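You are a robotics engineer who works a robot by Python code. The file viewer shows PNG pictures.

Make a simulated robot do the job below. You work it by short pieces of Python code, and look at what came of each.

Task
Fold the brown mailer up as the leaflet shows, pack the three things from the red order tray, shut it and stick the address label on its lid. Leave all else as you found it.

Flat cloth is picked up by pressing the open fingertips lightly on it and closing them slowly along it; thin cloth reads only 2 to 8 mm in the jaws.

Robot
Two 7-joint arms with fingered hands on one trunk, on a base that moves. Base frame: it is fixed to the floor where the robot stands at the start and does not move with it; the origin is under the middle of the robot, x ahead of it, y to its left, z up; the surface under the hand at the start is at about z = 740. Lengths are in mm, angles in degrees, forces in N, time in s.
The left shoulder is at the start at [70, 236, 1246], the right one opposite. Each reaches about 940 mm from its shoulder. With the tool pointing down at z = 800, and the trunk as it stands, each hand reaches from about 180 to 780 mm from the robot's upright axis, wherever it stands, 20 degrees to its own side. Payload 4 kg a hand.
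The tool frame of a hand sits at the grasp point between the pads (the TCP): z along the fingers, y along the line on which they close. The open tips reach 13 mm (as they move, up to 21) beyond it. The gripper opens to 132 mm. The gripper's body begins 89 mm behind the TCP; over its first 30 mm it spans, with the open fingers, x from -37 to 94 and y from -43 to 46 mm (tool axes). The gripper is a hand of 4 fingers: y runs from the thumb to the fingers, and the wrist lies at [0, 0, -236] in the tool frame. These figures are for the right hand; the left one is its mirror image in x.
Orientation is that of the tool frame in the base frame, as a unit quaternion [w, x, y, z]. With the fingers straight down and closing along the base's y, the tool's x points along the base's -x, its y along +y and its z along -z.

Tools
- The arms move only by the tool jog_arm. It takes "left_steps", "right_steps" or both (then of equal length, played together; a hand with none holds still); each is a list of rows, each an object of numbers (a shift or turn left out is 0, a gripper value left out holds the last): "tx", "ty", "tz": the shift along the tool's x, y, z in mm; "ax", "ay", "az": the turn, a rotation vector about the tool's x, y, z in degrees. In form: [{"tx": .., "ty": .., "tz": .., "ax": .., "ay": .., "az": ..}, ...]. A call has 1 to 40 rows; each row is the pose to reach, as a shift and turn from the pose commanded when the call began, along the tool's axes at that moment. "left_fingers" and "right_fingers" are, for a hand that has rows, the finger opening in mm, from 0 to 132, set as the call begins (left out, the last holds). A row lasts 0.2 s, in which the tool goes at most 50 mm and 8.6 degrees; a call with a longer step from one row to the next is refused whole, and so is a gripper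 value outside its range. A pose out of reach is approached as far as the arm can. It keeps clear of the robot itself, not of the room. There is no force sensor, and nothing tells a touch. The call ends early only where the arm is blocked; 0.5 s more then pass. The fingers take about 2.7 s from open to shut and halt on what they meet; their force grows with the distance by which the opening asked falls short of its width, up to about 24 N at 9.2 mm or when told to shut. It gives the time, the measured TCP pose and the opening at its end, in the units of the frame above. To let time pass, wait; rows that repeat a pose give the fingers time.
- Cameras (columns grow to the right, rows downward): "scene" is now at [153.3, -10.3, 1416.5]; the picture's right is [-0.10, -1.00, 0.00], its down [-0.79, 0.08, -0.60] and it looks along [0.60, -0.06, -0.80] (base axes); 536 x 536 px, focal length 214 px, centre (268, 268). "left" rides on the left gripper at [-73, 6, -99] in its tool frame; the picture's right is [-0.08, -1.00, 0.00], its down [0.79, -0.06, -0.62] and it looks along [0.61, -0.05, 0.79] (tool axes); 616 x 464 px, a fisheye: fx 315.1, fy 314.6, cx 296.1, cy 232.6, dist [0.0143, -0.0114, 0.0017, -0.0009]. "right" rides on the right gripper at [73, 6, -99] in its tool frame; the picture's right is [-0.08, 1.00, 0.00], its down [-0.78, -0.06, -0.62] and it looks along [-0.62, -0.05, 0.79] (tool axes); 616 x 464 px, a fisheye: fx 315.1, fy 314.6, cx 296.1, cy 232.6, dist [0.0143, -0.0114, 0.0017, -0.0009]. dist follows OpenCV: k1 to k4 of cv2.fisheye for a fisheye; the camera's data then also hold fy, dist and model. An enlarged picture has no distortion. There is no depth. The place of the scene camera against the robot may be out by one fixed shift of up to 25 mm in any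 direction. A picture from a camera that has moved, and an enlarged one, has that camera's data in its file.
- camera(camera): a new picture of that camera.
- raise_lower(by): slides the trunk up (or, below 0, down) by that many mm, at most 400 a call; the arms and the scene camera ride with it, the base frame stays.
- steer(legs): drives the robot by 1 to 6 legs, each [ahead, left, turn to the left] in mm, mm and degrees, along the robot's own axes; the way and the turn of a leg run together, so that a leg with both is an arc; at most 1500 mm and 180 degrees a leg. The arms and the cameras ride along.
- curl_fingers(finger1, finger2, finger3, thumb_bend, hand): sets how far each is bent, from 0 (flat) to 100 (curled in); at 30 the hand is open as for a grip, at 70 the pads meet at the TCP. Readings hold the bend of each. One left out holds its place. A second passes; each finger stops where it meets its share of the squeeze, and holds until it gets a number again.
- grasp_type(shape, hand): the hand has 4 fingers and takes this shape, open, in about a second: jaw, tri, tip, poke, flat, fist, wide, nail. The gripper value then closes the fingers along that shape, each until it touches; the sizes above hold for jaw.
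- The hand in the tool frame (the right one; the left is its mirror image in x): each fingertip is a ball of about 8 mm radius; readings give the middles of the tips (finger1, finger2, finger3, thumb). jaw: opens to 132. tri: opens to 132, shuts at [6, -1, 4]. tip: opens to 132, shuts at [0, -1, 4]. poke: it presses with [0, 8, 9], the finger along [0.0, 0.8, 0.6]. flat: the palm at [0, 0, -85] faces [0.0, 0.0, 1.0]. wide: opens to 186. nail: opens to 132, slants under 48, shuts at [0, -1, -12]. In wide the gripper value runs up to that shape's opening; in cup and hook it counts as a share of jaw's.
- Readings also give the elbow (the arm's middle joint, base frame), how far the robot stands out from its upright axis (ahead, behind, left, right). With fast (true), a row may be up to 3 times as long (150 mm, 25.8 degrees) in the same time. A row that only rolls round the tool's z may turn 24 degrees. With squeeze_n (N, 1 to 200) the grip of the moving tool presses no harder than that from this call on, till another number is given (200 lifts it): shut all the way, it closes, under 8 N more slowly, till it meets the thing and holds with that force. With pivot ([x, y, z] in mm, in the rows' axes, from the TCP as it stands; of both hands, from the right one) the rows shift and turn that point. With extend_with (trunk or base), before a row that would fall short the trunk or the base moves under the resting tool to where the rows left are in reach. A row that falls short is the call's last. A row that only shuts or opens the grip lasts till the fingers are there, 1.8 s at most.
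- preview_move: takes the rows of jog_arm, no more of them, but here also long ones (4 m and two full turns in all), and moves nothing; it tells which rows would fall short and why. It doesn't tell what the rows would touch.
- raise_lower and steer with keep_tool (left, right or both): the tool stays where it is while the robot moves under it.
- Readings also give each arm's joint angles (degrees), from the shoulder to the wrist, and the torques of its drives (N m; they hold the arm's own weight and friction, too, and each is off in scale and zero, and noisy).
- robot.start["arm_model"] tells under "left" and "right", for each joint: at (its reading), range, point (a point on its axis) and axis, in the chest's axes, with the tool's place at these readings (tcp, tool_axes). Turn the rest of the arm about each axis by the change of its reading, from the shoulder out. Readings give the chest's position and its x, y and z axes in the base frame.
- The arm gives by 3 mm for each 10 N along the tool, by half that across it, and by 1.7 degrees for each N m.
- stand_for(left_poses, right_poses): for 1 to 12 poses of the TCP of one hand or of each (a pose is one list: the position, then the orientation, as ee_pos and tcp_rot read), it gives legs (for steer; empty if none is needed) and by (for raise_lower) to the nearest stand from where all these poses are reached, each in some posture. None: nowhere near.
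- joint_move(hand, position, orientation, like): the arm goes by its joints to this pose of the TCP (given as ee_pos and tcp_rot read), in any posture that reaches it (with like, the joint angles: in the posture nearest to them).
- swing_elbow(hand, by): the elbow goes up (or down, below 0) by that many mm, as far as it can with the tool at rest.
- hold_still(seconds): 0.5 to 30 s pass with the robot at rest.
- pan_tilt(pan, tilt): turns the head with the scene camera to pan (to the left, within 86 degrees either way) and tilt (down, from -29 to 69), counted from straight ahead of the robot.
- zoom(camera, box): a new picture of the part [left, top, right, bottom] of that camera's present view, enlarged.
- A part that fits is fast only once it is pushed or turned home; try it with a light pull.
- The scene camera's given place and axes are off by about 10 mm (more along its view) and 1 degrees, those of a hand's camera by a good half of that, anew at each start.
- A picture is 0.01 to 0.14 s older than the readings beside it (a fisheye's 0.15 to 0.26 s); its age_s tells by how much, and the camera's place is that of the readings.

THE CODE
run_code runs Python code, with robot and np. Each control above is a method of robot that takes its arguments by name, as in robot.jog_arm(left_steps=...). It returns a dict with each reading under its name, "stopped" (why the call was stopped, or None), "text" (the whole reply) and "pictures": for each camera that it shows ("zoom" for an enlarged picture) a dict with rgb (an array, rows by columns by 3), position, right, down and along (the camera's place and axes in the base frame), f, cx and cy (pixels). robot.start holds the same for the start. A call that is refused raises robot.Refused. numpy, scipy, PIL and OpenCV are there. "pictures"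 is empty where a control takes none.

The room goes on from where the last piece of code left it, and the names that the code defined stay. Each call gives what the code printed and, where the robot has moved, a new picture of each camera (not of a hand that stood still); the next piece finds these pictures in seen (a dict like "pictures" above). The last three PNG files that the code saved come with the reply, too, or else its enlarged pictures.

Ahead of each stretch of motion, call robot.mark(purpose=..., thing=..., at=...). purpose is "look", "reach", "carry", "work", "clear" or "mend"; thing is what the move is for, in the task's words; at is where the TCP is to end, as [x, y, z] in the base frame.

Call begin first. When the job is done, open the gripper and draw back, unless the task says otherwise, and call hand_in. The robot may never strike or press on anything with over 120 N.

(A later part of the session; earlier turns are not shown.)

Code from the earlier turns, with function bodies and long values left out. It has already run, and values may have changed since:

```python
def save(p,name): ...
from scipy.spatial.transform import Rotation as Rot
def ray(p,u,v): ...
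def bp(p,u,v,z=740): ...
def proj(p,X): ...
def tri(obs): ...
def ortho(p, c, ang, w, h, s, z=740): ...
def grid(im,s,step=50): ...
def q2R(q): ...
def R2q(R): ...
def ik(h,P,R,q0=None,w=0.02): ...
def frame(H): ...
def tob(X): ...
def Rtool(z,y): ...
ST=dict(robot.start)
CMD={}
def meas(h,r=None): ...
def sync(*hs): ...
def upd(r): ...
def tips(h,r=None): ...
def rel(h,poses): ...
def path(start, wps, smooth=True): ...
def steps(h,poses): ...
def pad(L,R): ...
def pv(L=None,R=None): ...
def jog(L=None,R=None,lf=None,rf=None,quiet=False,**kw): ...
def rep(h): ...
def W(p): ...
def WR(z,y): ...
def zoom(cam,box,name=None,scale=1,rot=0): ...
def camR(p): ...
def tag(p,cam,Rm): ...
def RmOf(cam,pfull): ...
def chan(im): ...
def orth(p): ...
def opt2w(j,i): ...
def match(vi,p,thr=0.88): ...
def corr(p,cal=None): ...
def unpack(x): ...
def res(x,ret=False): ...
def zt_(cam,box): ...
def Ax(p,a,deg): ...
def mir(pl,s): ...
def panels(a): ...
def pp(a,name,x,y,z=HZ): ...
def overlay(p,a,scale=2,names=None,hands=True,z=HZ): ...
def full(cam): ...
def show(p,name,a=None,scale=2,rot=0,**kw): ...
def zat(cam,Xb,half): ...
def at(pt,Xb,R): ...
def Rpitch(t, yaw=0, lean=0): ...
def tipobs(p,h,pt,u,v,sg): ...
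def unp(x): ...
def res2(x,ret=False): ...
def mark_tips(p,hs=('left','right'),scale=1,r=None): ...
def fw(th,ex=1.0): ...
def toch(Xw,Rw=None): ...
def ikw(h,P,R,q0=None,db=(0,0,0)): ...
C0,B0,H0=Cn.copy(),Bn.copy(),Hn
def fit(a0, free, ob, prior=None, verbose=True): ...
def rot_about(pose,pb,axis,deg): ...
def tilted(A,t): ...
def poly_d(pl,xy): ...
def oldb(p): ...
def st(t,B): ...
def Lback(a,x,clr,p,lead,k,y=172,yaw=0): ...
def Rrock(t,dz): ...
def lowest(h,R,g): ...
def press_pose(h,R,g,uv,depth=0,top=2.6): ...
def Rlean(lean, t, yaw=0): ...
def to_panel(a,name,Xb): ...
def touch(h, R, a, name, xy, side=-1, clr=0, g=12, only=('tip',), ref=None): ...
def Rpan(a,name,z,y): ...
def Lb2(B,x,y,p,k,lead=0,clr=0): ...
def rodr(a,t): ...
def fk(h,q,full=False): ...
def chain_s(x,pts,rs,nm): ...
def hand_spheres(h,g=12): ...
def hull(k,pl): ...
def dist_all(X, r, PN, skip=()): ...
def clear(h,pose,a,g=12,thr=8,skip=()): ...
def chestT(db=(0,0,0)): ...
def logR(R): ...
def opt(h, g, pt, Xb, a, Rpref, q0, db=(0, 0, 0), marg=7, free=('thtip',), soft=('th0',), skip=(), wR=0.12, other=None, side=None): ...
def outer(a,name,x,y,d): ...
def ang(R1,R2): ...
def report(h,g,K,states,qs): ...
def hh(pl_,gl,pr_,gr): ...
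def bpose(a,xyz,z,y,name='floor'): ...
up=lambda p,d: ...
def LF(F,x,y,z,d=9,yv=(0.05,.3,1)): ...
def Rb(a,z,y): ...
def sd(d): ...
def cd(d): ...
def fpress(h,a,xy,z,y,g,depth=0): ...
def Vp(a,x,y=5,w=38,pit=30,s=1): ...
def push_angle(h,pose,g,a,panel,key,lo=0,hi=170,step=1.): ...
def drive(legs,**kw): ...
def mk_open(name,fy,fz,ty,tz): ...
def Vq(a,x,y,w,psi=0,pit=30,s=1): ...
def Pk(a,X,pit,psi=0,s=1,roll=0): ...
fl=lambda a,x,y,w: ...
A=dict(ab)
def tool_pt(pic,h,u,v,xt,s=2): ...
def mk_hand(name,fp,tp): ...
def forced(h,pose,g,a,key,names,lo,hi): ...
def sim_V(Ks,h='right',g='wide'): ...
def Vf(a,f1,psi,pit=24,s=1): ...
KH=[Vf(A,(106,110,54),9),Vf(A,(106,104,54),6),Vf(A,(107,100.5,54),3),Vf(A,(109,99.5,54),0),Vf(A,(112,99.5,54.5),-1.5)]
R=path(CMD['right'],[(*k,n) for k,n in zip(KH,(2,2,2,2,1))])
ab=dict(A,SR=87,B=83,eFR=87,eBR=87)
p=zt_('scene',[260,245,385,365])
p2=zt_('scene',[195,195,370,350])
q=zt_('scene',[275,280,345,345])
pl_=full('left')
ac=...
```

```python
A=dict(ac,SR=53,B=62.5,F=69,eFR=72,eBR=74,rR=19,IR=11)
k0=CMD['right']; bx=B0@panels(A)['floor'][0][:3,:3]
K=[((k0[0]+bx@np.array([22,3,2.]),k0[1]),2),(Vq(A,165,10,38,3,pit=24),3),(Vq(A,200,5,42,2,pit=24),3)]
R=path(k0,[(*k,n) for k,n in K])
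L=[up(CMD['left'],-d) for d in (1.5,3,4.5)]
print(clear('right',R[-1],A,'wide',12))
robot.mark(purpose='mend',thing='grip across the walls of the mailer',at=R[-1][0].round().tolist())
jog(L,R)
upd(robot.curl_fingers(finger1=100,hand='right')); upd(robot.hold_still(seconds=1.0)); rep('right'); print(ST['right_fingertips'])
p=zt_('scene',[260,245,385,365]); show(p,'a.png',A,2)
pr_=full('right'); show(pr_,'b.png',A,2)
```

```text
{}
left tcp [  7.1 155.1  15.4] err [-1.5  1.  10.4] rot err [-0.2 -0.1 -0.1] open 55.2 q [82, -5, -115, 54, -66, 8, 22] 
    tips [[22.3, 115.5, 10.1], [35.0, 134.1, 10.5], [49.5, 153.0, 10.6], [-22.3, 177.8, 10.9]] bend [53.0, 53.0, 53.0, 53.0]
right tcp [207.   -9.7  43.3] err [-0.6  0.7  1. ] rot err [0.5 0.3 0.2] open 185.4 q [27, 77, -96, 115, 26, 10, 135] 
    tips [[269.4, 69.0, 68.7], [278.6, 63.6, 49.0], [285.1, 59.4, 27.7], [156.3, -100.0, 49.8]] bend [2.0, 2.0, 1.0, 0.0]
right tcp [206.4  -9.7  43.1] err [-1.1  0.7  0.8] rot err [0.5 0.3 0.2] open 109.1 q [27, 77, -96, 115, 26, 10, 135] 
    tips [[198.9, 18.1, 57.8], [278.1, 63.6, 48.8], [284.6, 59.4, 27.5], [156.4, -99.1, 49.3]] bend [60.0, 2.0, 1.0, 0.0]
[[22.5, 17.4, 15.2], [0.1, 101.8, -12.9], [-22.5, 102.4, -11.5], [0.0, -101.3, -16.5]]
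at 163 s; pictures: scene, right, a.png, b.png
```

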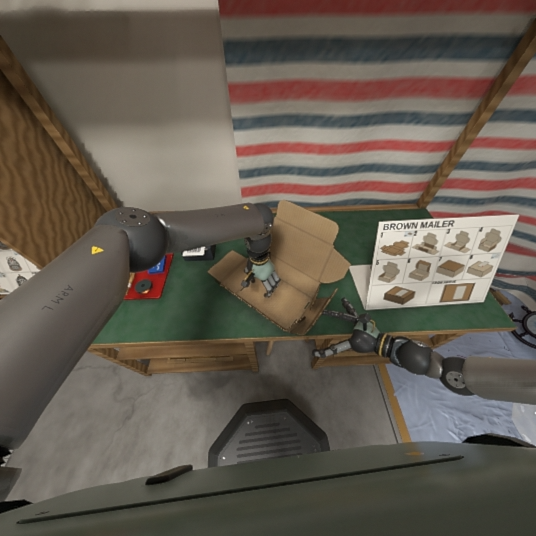

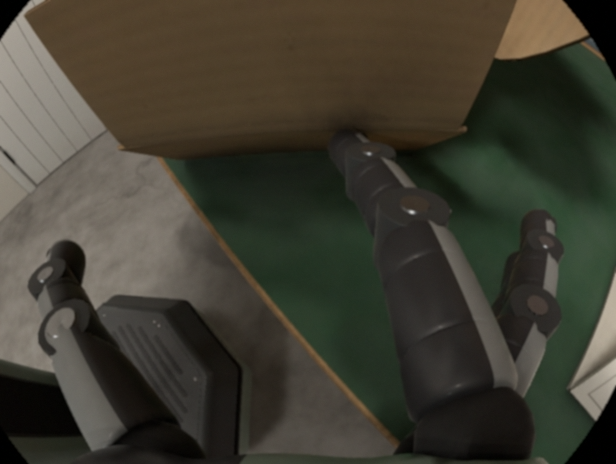

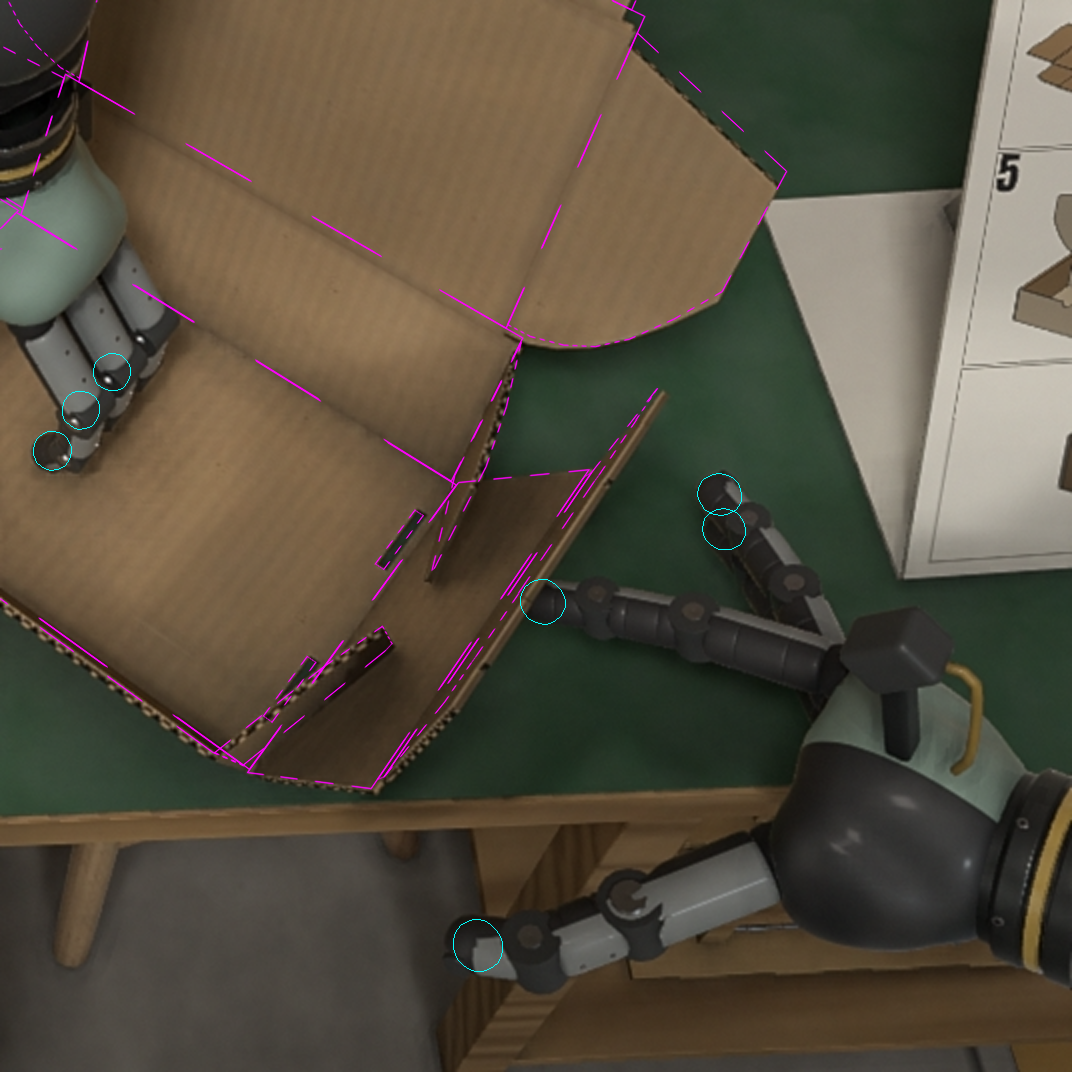

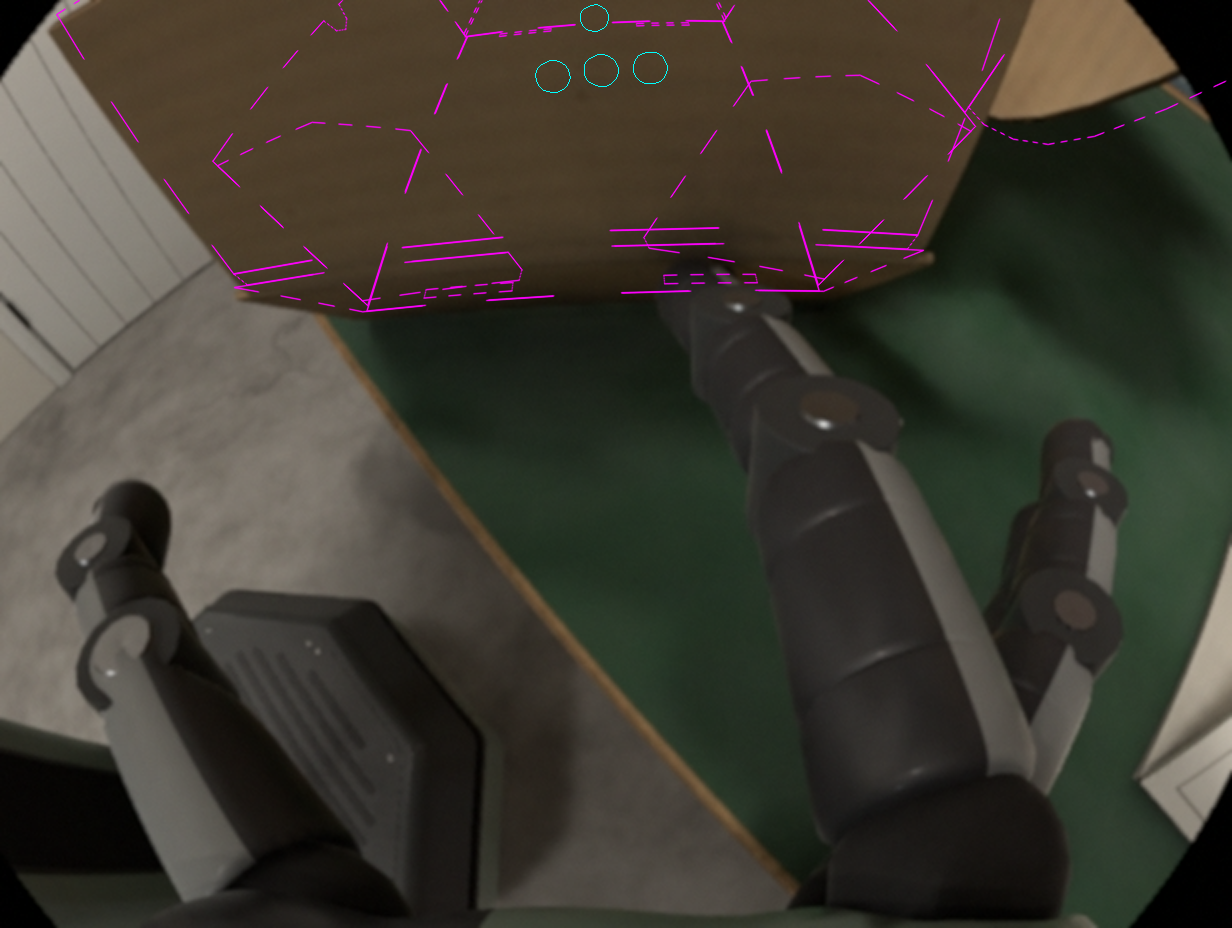

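```python
r=upd(robot.hold_still(seconds=1.0)); rep('right'); print(ST['right_fingertips']); print(r['text'][:1500])
```

```text
right tcp [206.7  -9.6  43.2] err [-0.9  0.7  0.9] rot err [0.4 0.2 0.3] open 96.6 q [27, 77, -96, 115, 26, 10, 135] 
    tips [[193.7, 6.7, 59.5], [278.1, 63.8, 48.9], [284.7, 59.6, 27.6], [156.8, -99.1, 49.4]] bend [69.0, 2.0, 1.0, 0.0]
[[23.0, 5.1, 12.1], [0.1, 101.8, -12.9], [-22.5, 102.4, -11.5], [0.0, -101.3, -16.5]]
clock: 163.8
left_ee_pos: [640.9, -155.9, 757.4]
left_tcp_rot: [0.003, 0.991, -0.135, -0.001]
left_gripper_width: 56.5
left_shape: jaw
left_bend: [53.0, 53.0, 53.0, 53.0]
left_fingertips: [[-22.7, 36.7, 4.7], [0.0, 35.6, 4.4], [23.0, 36.0, 4.4], [-0.2, -38.0, 4.2]]
left_joint angles: [82.0, -5.2, -115.0, 53.4, -65.5, 8.0, 21.5]
left_joint torques: [13.3, -2.04, 2.31, -0.81, 1.63, -0.71, 0.0]
left_elbow: [402.3, -45.6, 1183.2]
right_ee_pos: [558.9, -402.1, 784.4]
right_tcp_rot: [-0.326, 0.67, 0.501, 0.44]
right_gripper_width: 96.6
right_shape: fingers
right_bend: [69.0, 2.0, 1.0, 0.0]
right_fingertips: [[23.0, 5.1, 12.1], [0.1, 101.8, -12.9], [-22.5, 102.4, -11.5], [0.0, -101.3, -16.5]]
right_joint angles: [27.1, 76.6, -95.7, 114.7, 26.2, 9.5, 135.4]
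right_joint torques: [6.33, 11.23, 3.57, 4.44, 1.34, 0.74, -0.01]
right_elbow: [450.8, -840.6, 1143.2]
trunk travel left (down, up): [-722.0, 218.0]
robot x, y, heading: [105.6, -376.3, 24.9]
stands out: [634.0, 288.0, 297.0, 639.0]
chest position: [107.8, -375.8, 1243.0]
chest axes: [[0.9069, 0.4214, 0.0], [-0.4214, 0.9069, 0.0012], [0.0005, -0.0011, 1.0]]
head pan, tilt: [-5.7, 52.7]
at 164 s; pictures: scene, right
```

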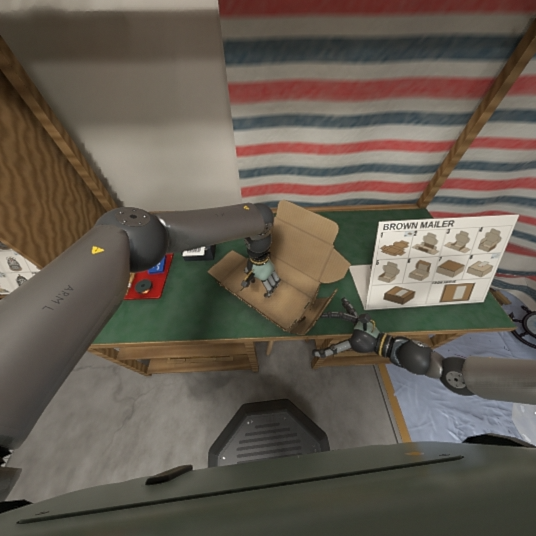

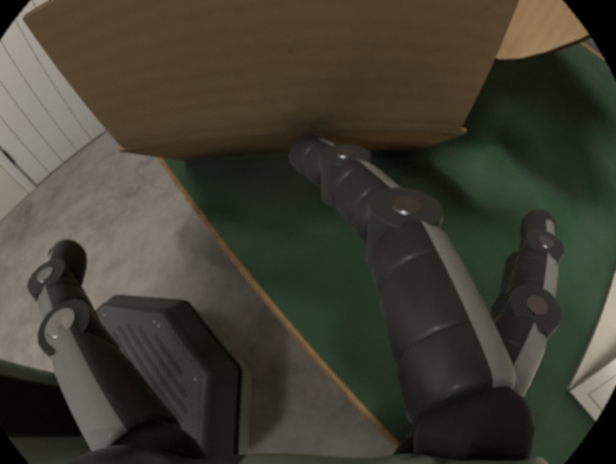

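```python
r=upd(robot.hold_still(seconds=3.0)); print(ST['right_bend'],ST['right_fingertips'])
pr_=full('right'); show(pr_,'b.png',None,2)
```

```text
[89.0, 2.0, 1.0, 0.0] [[23.2, -20.4, -21.9], [0.1, 101.8, -12.9], [-22.5, 102.4, -11.5], [0.0, -101.3, -16.5]]
at 167 s; pictures: scene, right, b.png
```

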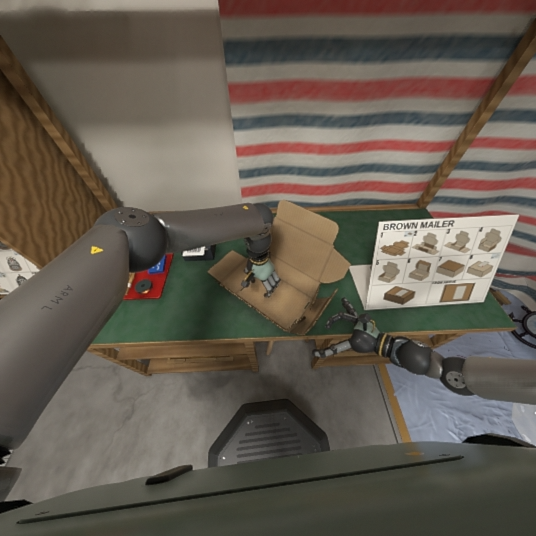

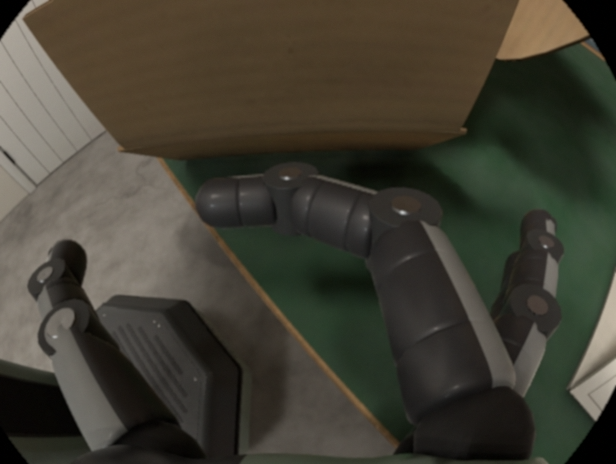

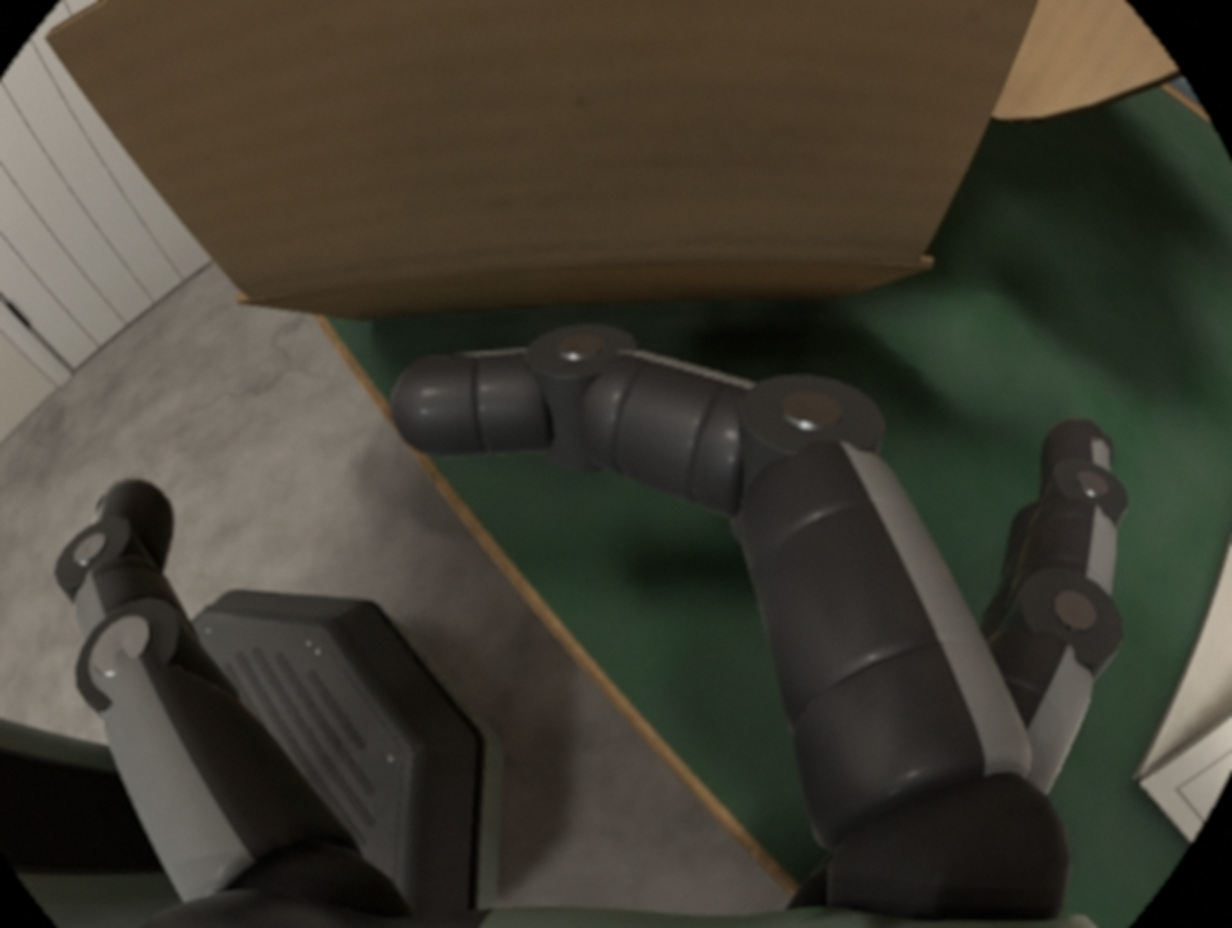

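```python
for n,u,v,xt in [('f mid',810,410,34),('f dist',581,348,32.5)]: print(n,tool_pt(pr_,'right',u,v,xt))
R=path(CMD['right'],[(*Vq(A,178,4,31,2,pit=24),8)])
jog(None,R); print(ST['right_fingertips'])
pr_=full('right'); show(pr_,'b.png',A,2)
p=zt_('scene',[260,245,385,365]); show(p,'a.png',A,2)
```

```text
f mid [ 34.   27.6 -42.5]
f dist [ 32.5   2.  -21.6]
right tcp [188.5   3.8  31.1] err [-1.6  0.8 -0.2] rot err [0.4 0.2 0.3] open 72.2 q [28, 73, -95, 112, 25, 8, 136] 
    tips [[199.8, -32.6, 69.6], [259.9, 77.2, 36.8], [266.5, 73.0, 15.5], [138.6, -85.7, 37.3]] bend [100.0, 2.0, 1.0, 0.0]
[[22.9, -21.7, -44.0], [0.1, 101.8, -12.9], [-22.5, 102.4, -11.5], [0.0, -101.3, -16.5]]
at 169 s; pictures: scene, right, b.png, a.png
```

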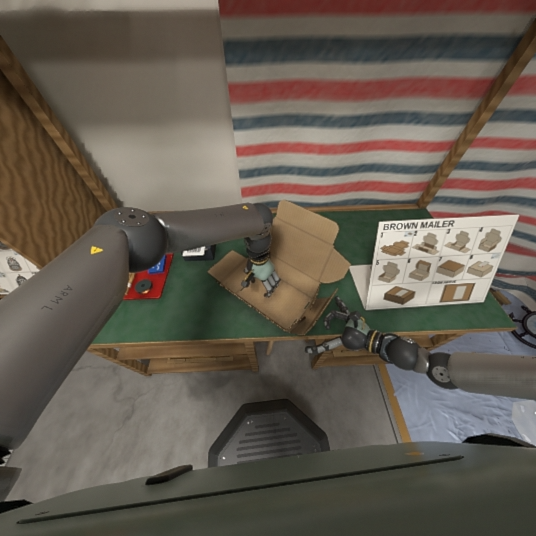

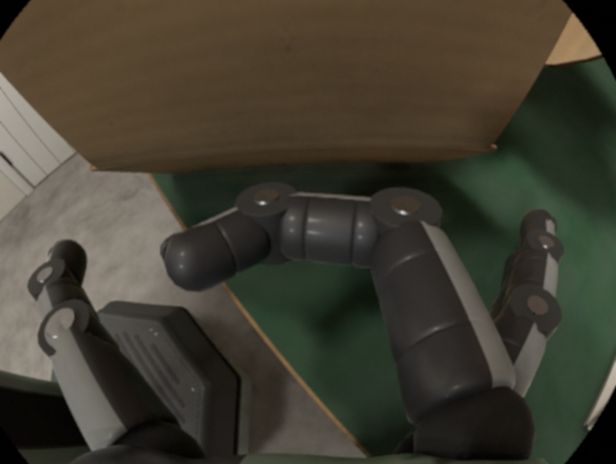

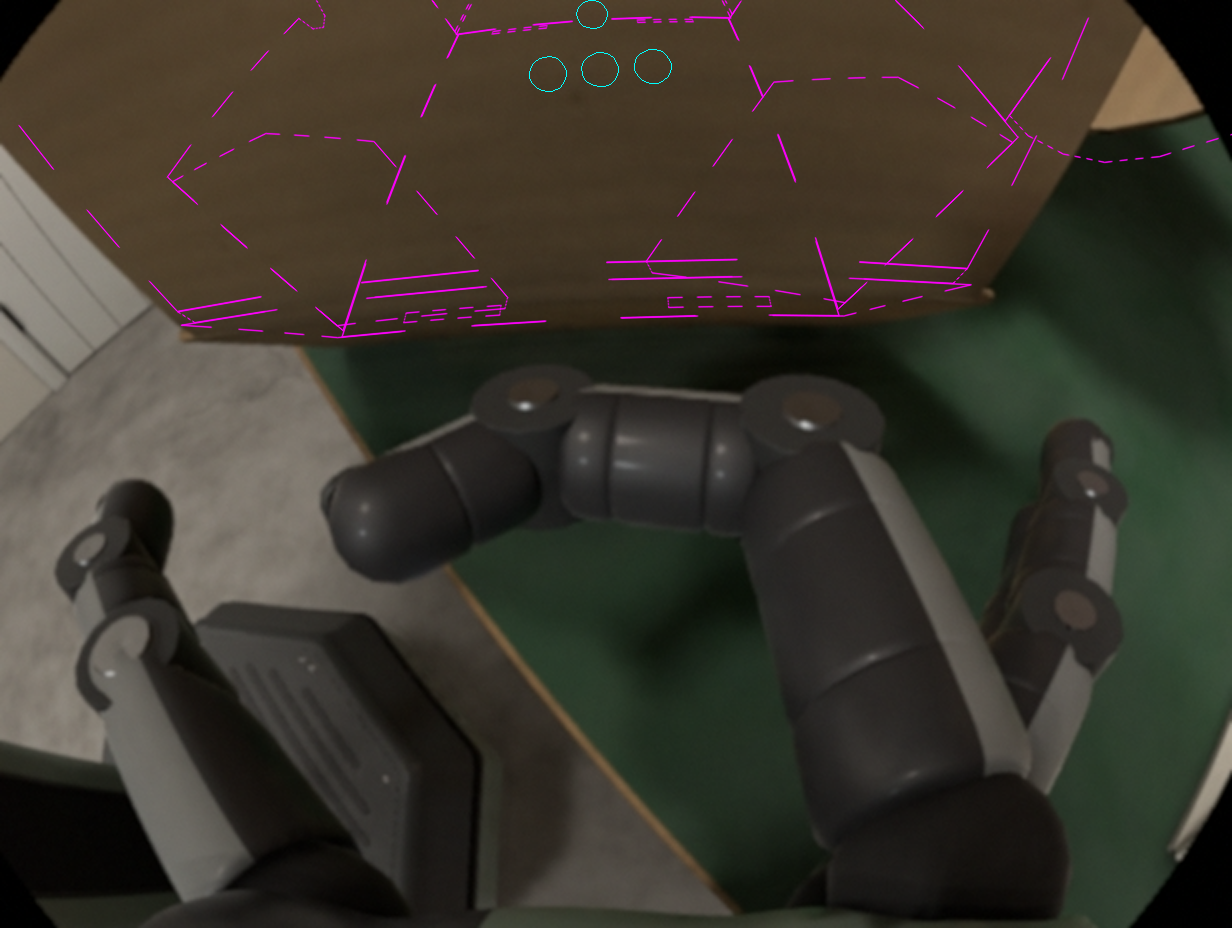

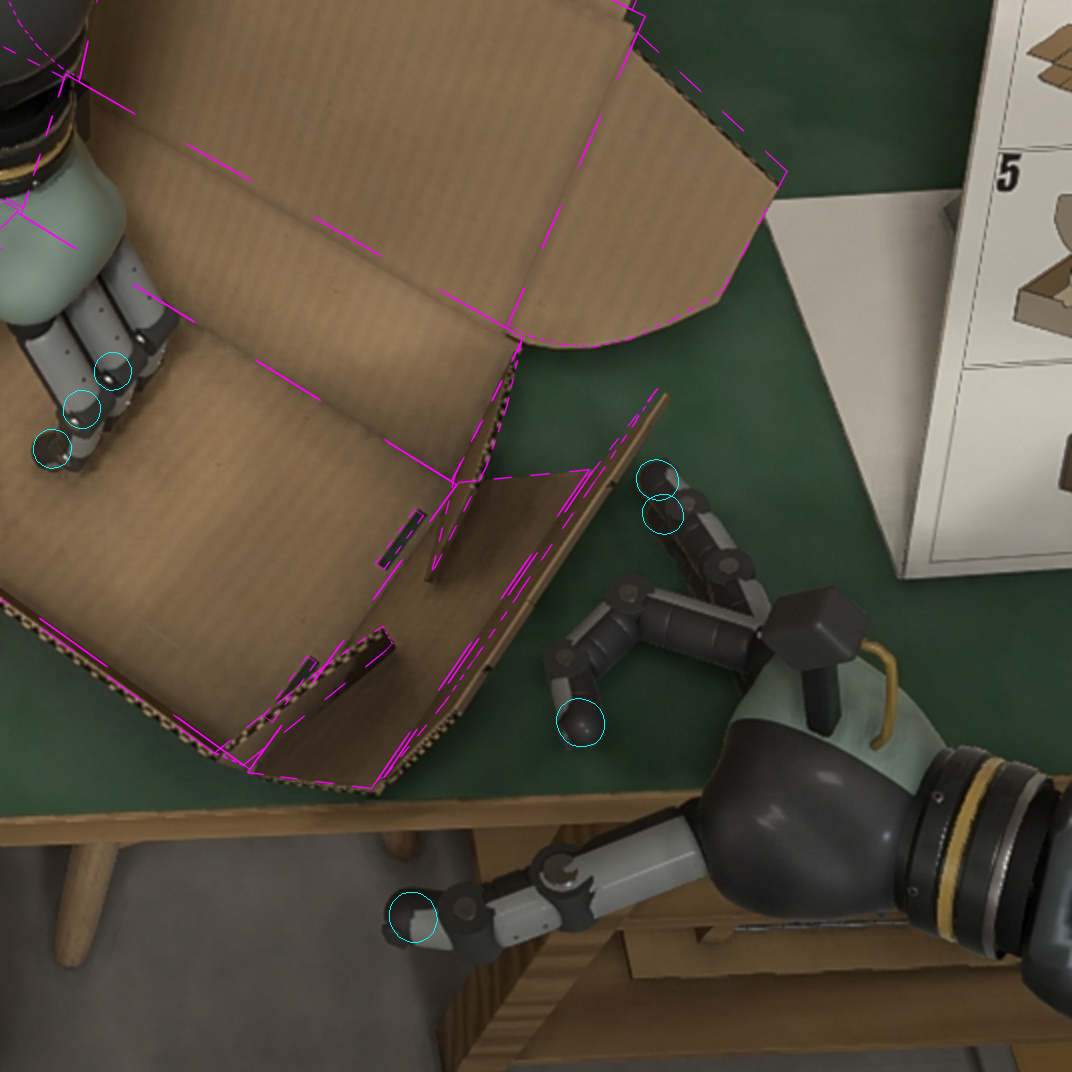

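```python
A=fit(A,['u','v','yaw','SR','rR','B','F'],[(p,2,'IR',272,70.5,667,396),(p,2,'IR',272,-70.5,459,713),(p,2,'SR',193,-77.5,378,793),(p,2,'eFR',114.5,-148.5,218,757),(p,2,'wR',172.5,271,780,187),(p,2,'floor',111.5,25,381,566,3),(p,2,'floor',111.5,55,420,513,3),(pr_,2,'SR',193,77.5,990,293),(pr_,2,'SR',193,-77.5,184,338),(p2,2,'IL',-272,-70.5,76,531),(p2,2,'IL',-272,70.5,229,399)])
def Vr(a,x,y,w,psi=0,roll=0,pit=24,s=1):
    P,R_=Vq(a,x,y,w,psi,pit,s); return P,R_@Rot.from_euler('z',roll*s,degrees=True).as_matrix()
FT=np.array(ST['right_fingertips'])
def tp(k,a=None,FT_=None): return np.array([to_panel(a or A,'floor',t) for t in tob(k[0]+(FT if FT_ is None else FT_)@k[1].T)]).round(1).tolist()
print('now',tp(meas('right')),'cmd',tp(CMD['right']))
K=[Vr(A,150,3.5,23,0,-3),Vr(A,112,3.5,22.5,-0.8,-3)]
for k in K: print(tp(k))
robot.mark(purpose='work',thing='right side wall of the mailer',at=K[-1][0].round().tolist())
jog(None,path(CMD['right'],[(*K[0],3),(*K[1],4)])); print(tp(meas('right')))
ab=dict(A,SR=84,eFR=86,eBR=86)
p=zt_('scene',[265,255,355,345]); show(p,'a.png',ab,2)
pr_=full('right'); show(pr_,'b.png',ab,2)
```

```text
{'u': 51.8, 'v': 113.7, 'yaw': -39.8, 'SR': 51.5, 'rR': 18.8, 'B': 66.2, 'F': 68.1} res [0.7, 0.7, 0.3, 1.0, 0.9, 0.8, 0.8, 3.2, 0.8, 1.5, 1.1]
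now [[207.3, -17.6, 69.3], [183.3, 105.2, 36.5], [191.0, 106.2, 15.2], [194.3, -97.6, 37.0]] cmd [[208.6, -17.2, 69.8], [185.4, 105.6, 36.3], [193.3, 106.4, 15.1], [195.5, -97.3, 37.7]]
[[181.4, -19.4, 60.8], [159.6, 105.2, 33.2], [167.5, 106.9, 12.0], [167.2, -97.7, 24.9]]
[[143.0, -19.8, 60.3], [123.0, 105.0, 32.7], [130.9, 106.7, 11.5], [127.8, -97.9, 24.4]]
right tcp [138.9  46.   23.6] err [-1.2  1.3  0.8] rot err [0.6 0.4 0.1] open 71.9 q [31, 64, -94, 109, 24, 0, 134] 
    tips [[148.1, 7.8, 60.9], [212.3, 116.9, 34.1], [219.4, 113.4, 12.9], [86.3, -42.1, 24.9]] bend [100.0, 2.0, 1.0, 0.0]
[[141.8, -19.7, 60.6], [121.3, 105.2, 33.8], [129.0, 107.0, 12.6], [126.2, -97.6, 24.6]]
at 171 s; pictures: scene, right, a.png, b.png
```

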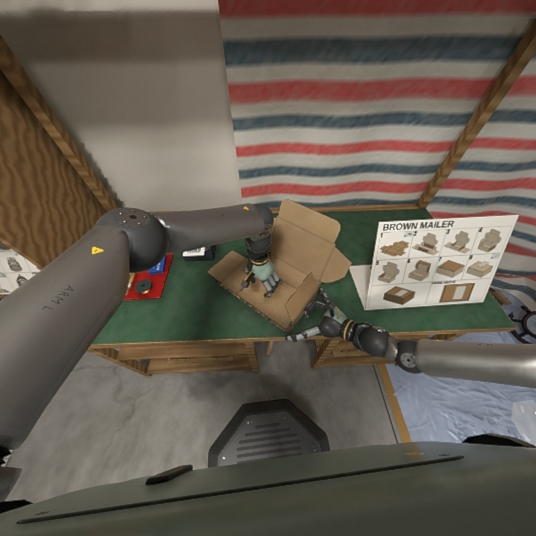

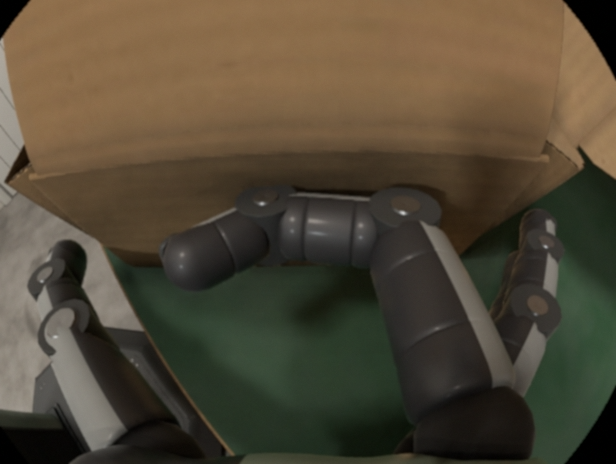

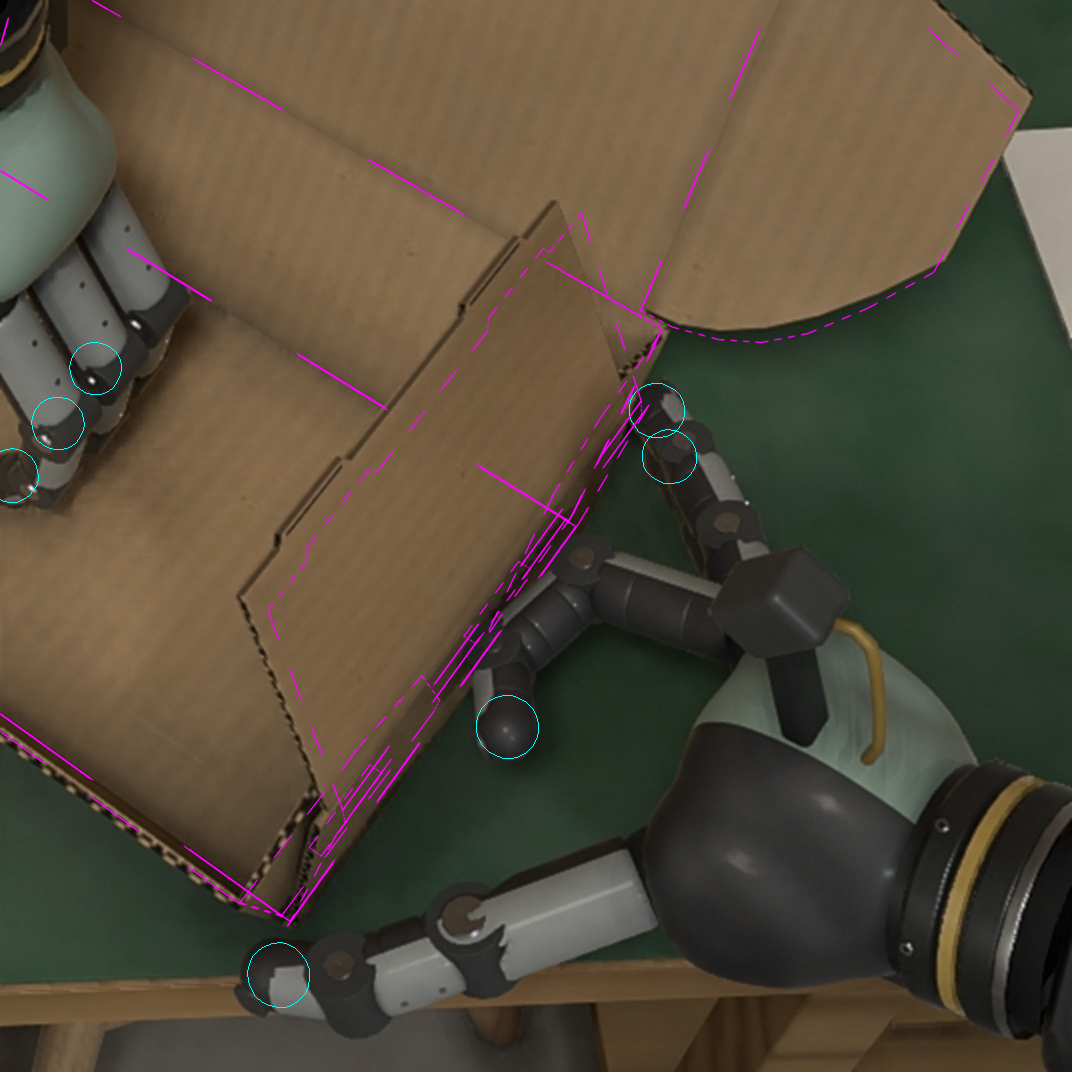

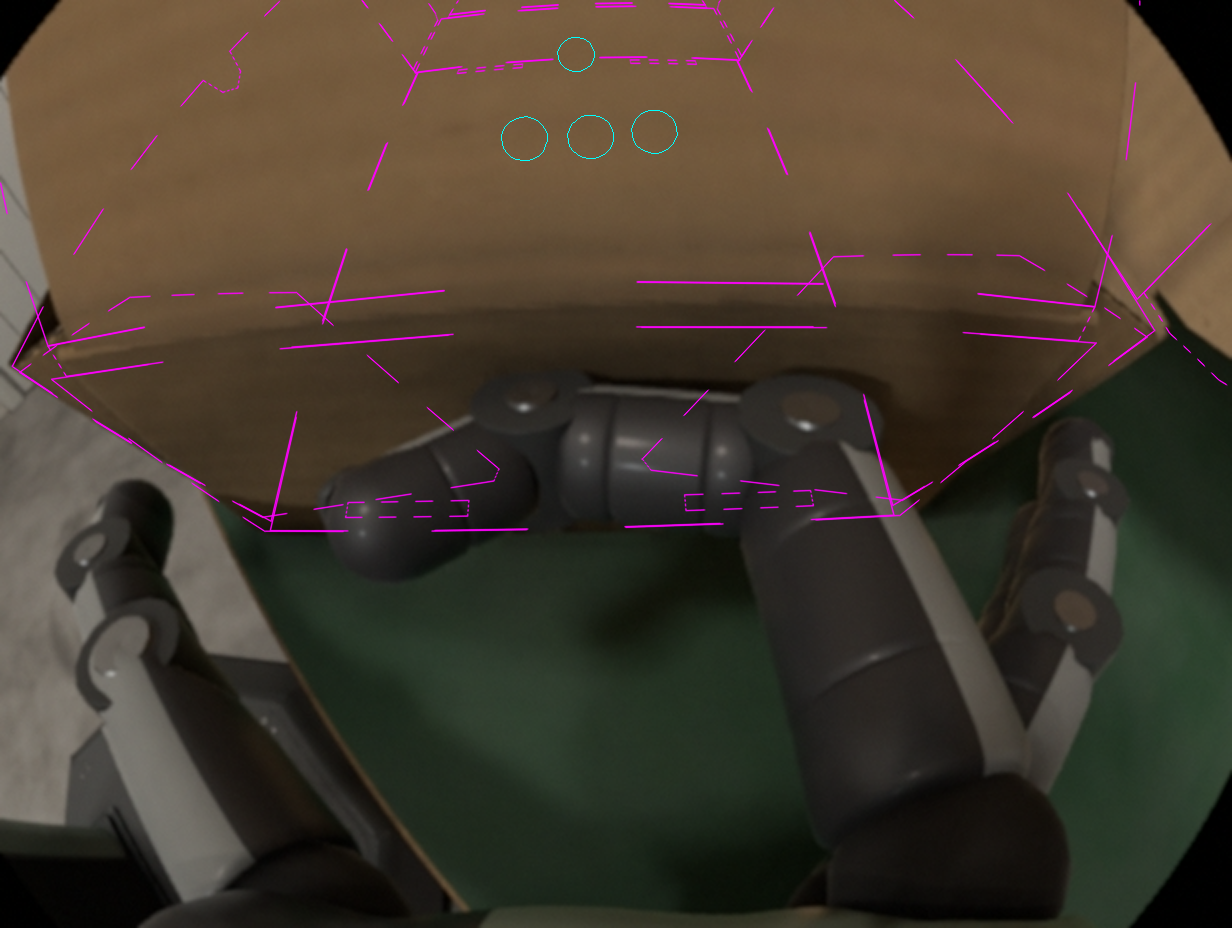

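```python
K=[Vr(A,106,3.5,23,-1.5,-3),Vr(A,107,1.5,31.5,-1.5,0)]
for k in K: print(tp(k))
jog(None,path(CMD['right'],[(*K[0],2),(*K[1],2)])); print(tp(meas('right')))
upd(robot.curl_fingers(finger2=32,finger3=32,thumb_bend=32,hand='right')); rep('right'); print(ST['right_fingertips'],tp(meas('right'),FT_=np.array(ST['right_fingertips'])))
ab=dict(A,SR=92,eFR=92,eBR=92,F=87,B=87)
p=zt_('scene',[265,255,355,345]); show(p,'a.png',ab,2)
pr_=full('right'); show(pr_,'b.png',ab,2)
```

```text
[[136.7, -20.2, 60.8], [118.2, 104.9, 33.2], [126.2, 106.4, 12.0], [120.6, -98.1, 24.9]]
[[137.3, -21.0, 70.3], [121.4, 103.0, 36.8], [129.3, 103.4, 15.6], [119.4, -100.2, 38.2]]
right tcp [133.2  44.9  32. ] err [-1.7 -1.5  0.2] rot err [0.5 0.2 0.2] open 70.9 q [30, 64, -93, 111, 24, -3, 137] 
    tips [[141.0, 6.9, 70.9], [209.1, 113.8, 37.6], [215.3, 109.2, 16.3], [78.0, -41.4, 38.3]] bend [100.0, 2.0, 1.0, 0.0]
[[137.3, -23.3, 70.2], [120.8, 100.7, 37.3], [128.5, 101.2, 16.0], [119.4, -102.4, 38.0]]
right tcp [134.1  41.9  33.7] err [-0.8 -4.4  1.9] rot err [0.4 0.3 0.5] open 62.6 q [30, 65, -93, 112, 24, -2, 137] 
    tips [[143.5, 4.6, 72.0], [200.0, 110.1, 36.2], [196.0, 101.1, 12.2], [80.2, -19.1, 32.0]] bend [100.0, 11.0, 20.0, 32.0]
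[[22.6, -22.1, -44.1], [0.0, 94.6, -5.8], [-23.1, 85.1, 1.1], [-1.0, -81.4, 1.5]] [[140.2, -25.1, 71.7], [116.1, 92.1, 35.9], [118.9, 82.6, 11.9], [106.8, -83.8, 31.7]]
at 173 s; pictures: scene, right, a.png, b.png
```

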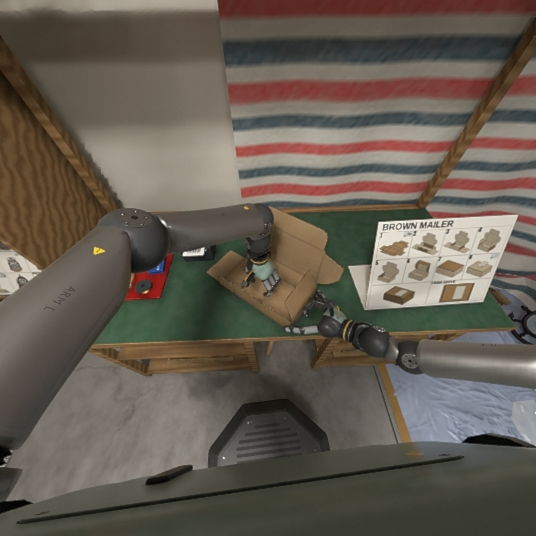

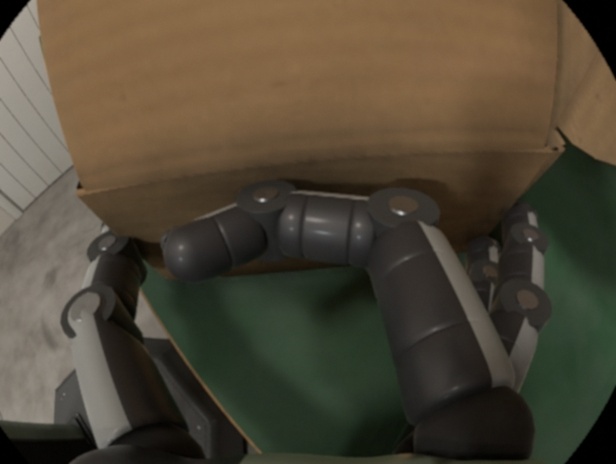

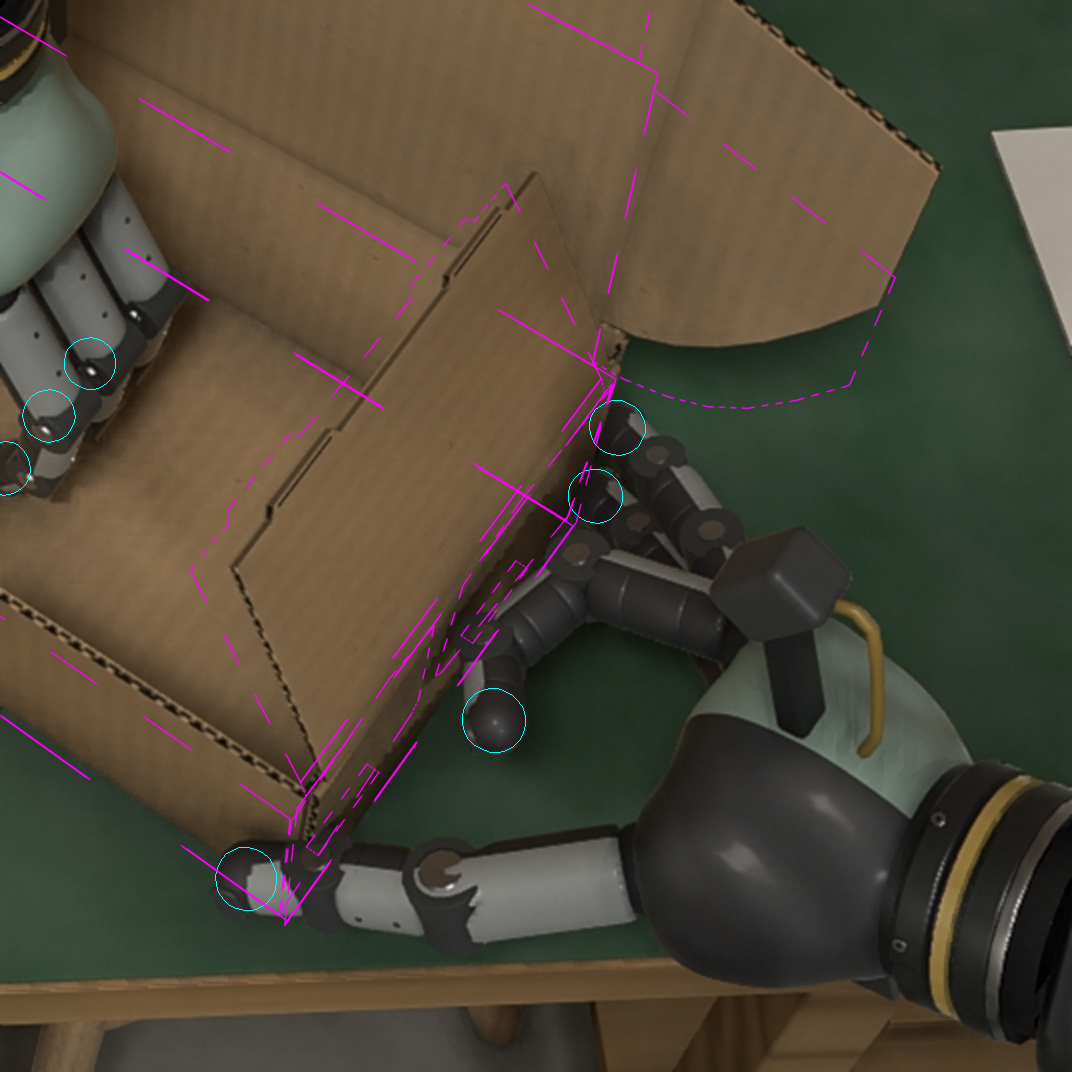

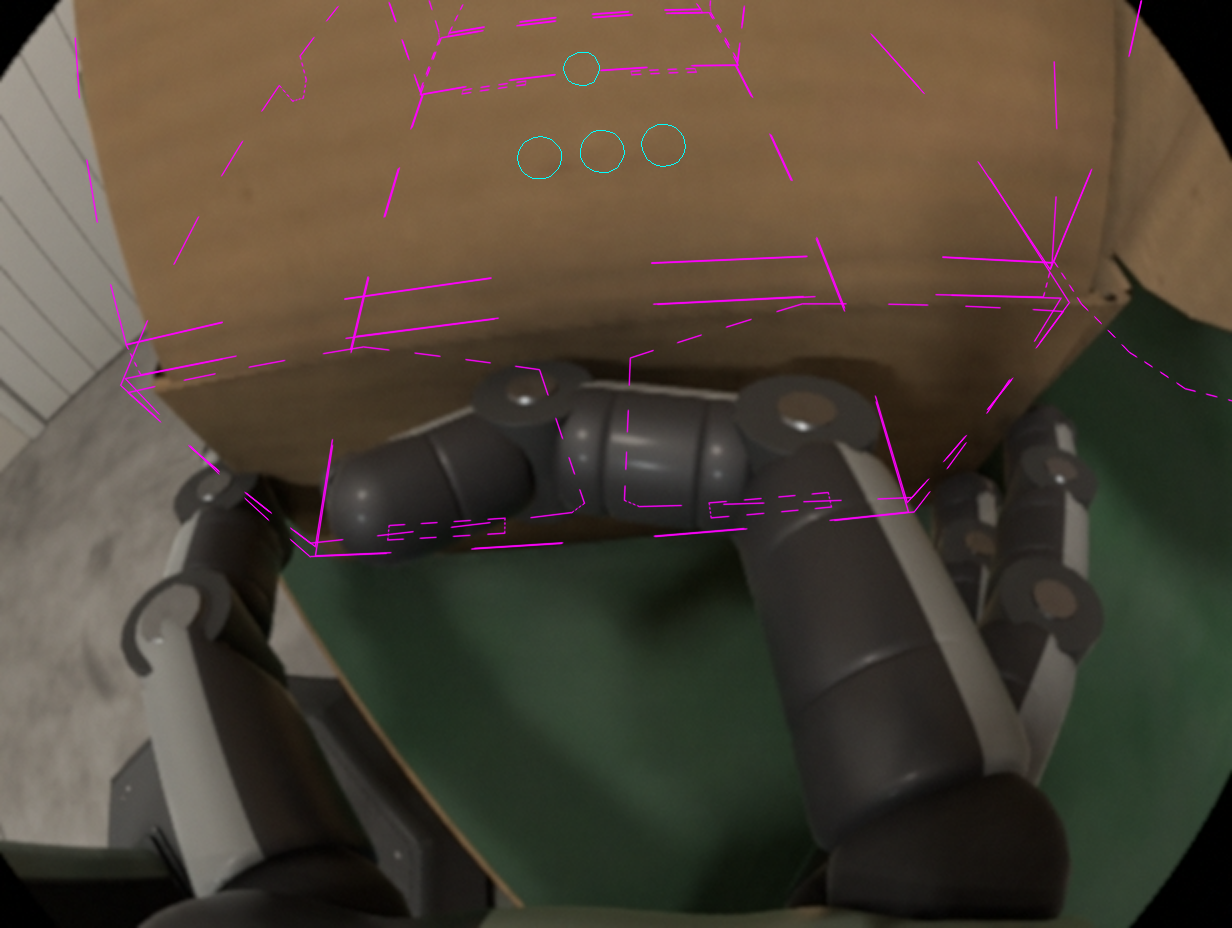

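```python
upd(robot.hold_still(seconds=1.0)); rep('right'); rep('left'); FT=np.array(ST['right_fingertips']); print(FT.tolist())
p=zt_('scene',[265,255,355,345]); show(p,'a.png',None,2)
p2=zt_('scene',[195,195,370,350]); show(p2,'c.png',ab,2)
pr_=full('right'); show(pr_,'b.png',None,2)
```

```text
right tcp [135.   42.5  33.1] err [ 0.  -3.9  1.3] rot err [ 0.4 -0.  -0.2] open 61.4 q [30, 64, -93, 112, 24, -3, 136] 
    tips [[143.6, 5.1, 71.4], [199.1, 109.3, 35.9], [195.7, 100.3, 11.8], [82.0, -17.6, 32.8]] bend [100.0, 12.0, 21.0, 35.0]
left tcp [  7.5 157.5  16.1] err [-1.1  3.4 11.1] rot err [ 0.  -0.2  0.5] open 55.6 q [82, -6, -115, 53, -65, 8, 22] 
    tips [[21.9, 118.2, 11.1], [35.5, 136.9, 10.9], [53.6, 152.4, 11.5], [-23.3, 179.7, 12.3]] bend [54.0, 54.0, 51.0, 54.0]
[[22.6, -22.1, -44.1], [0.6, 92.5, -4.4], [-22.8, 83.4, 2.2], [0.1, -80.1, -0.1]]
at 174 s; pictures: scene, a.png, c.png, b.png
```

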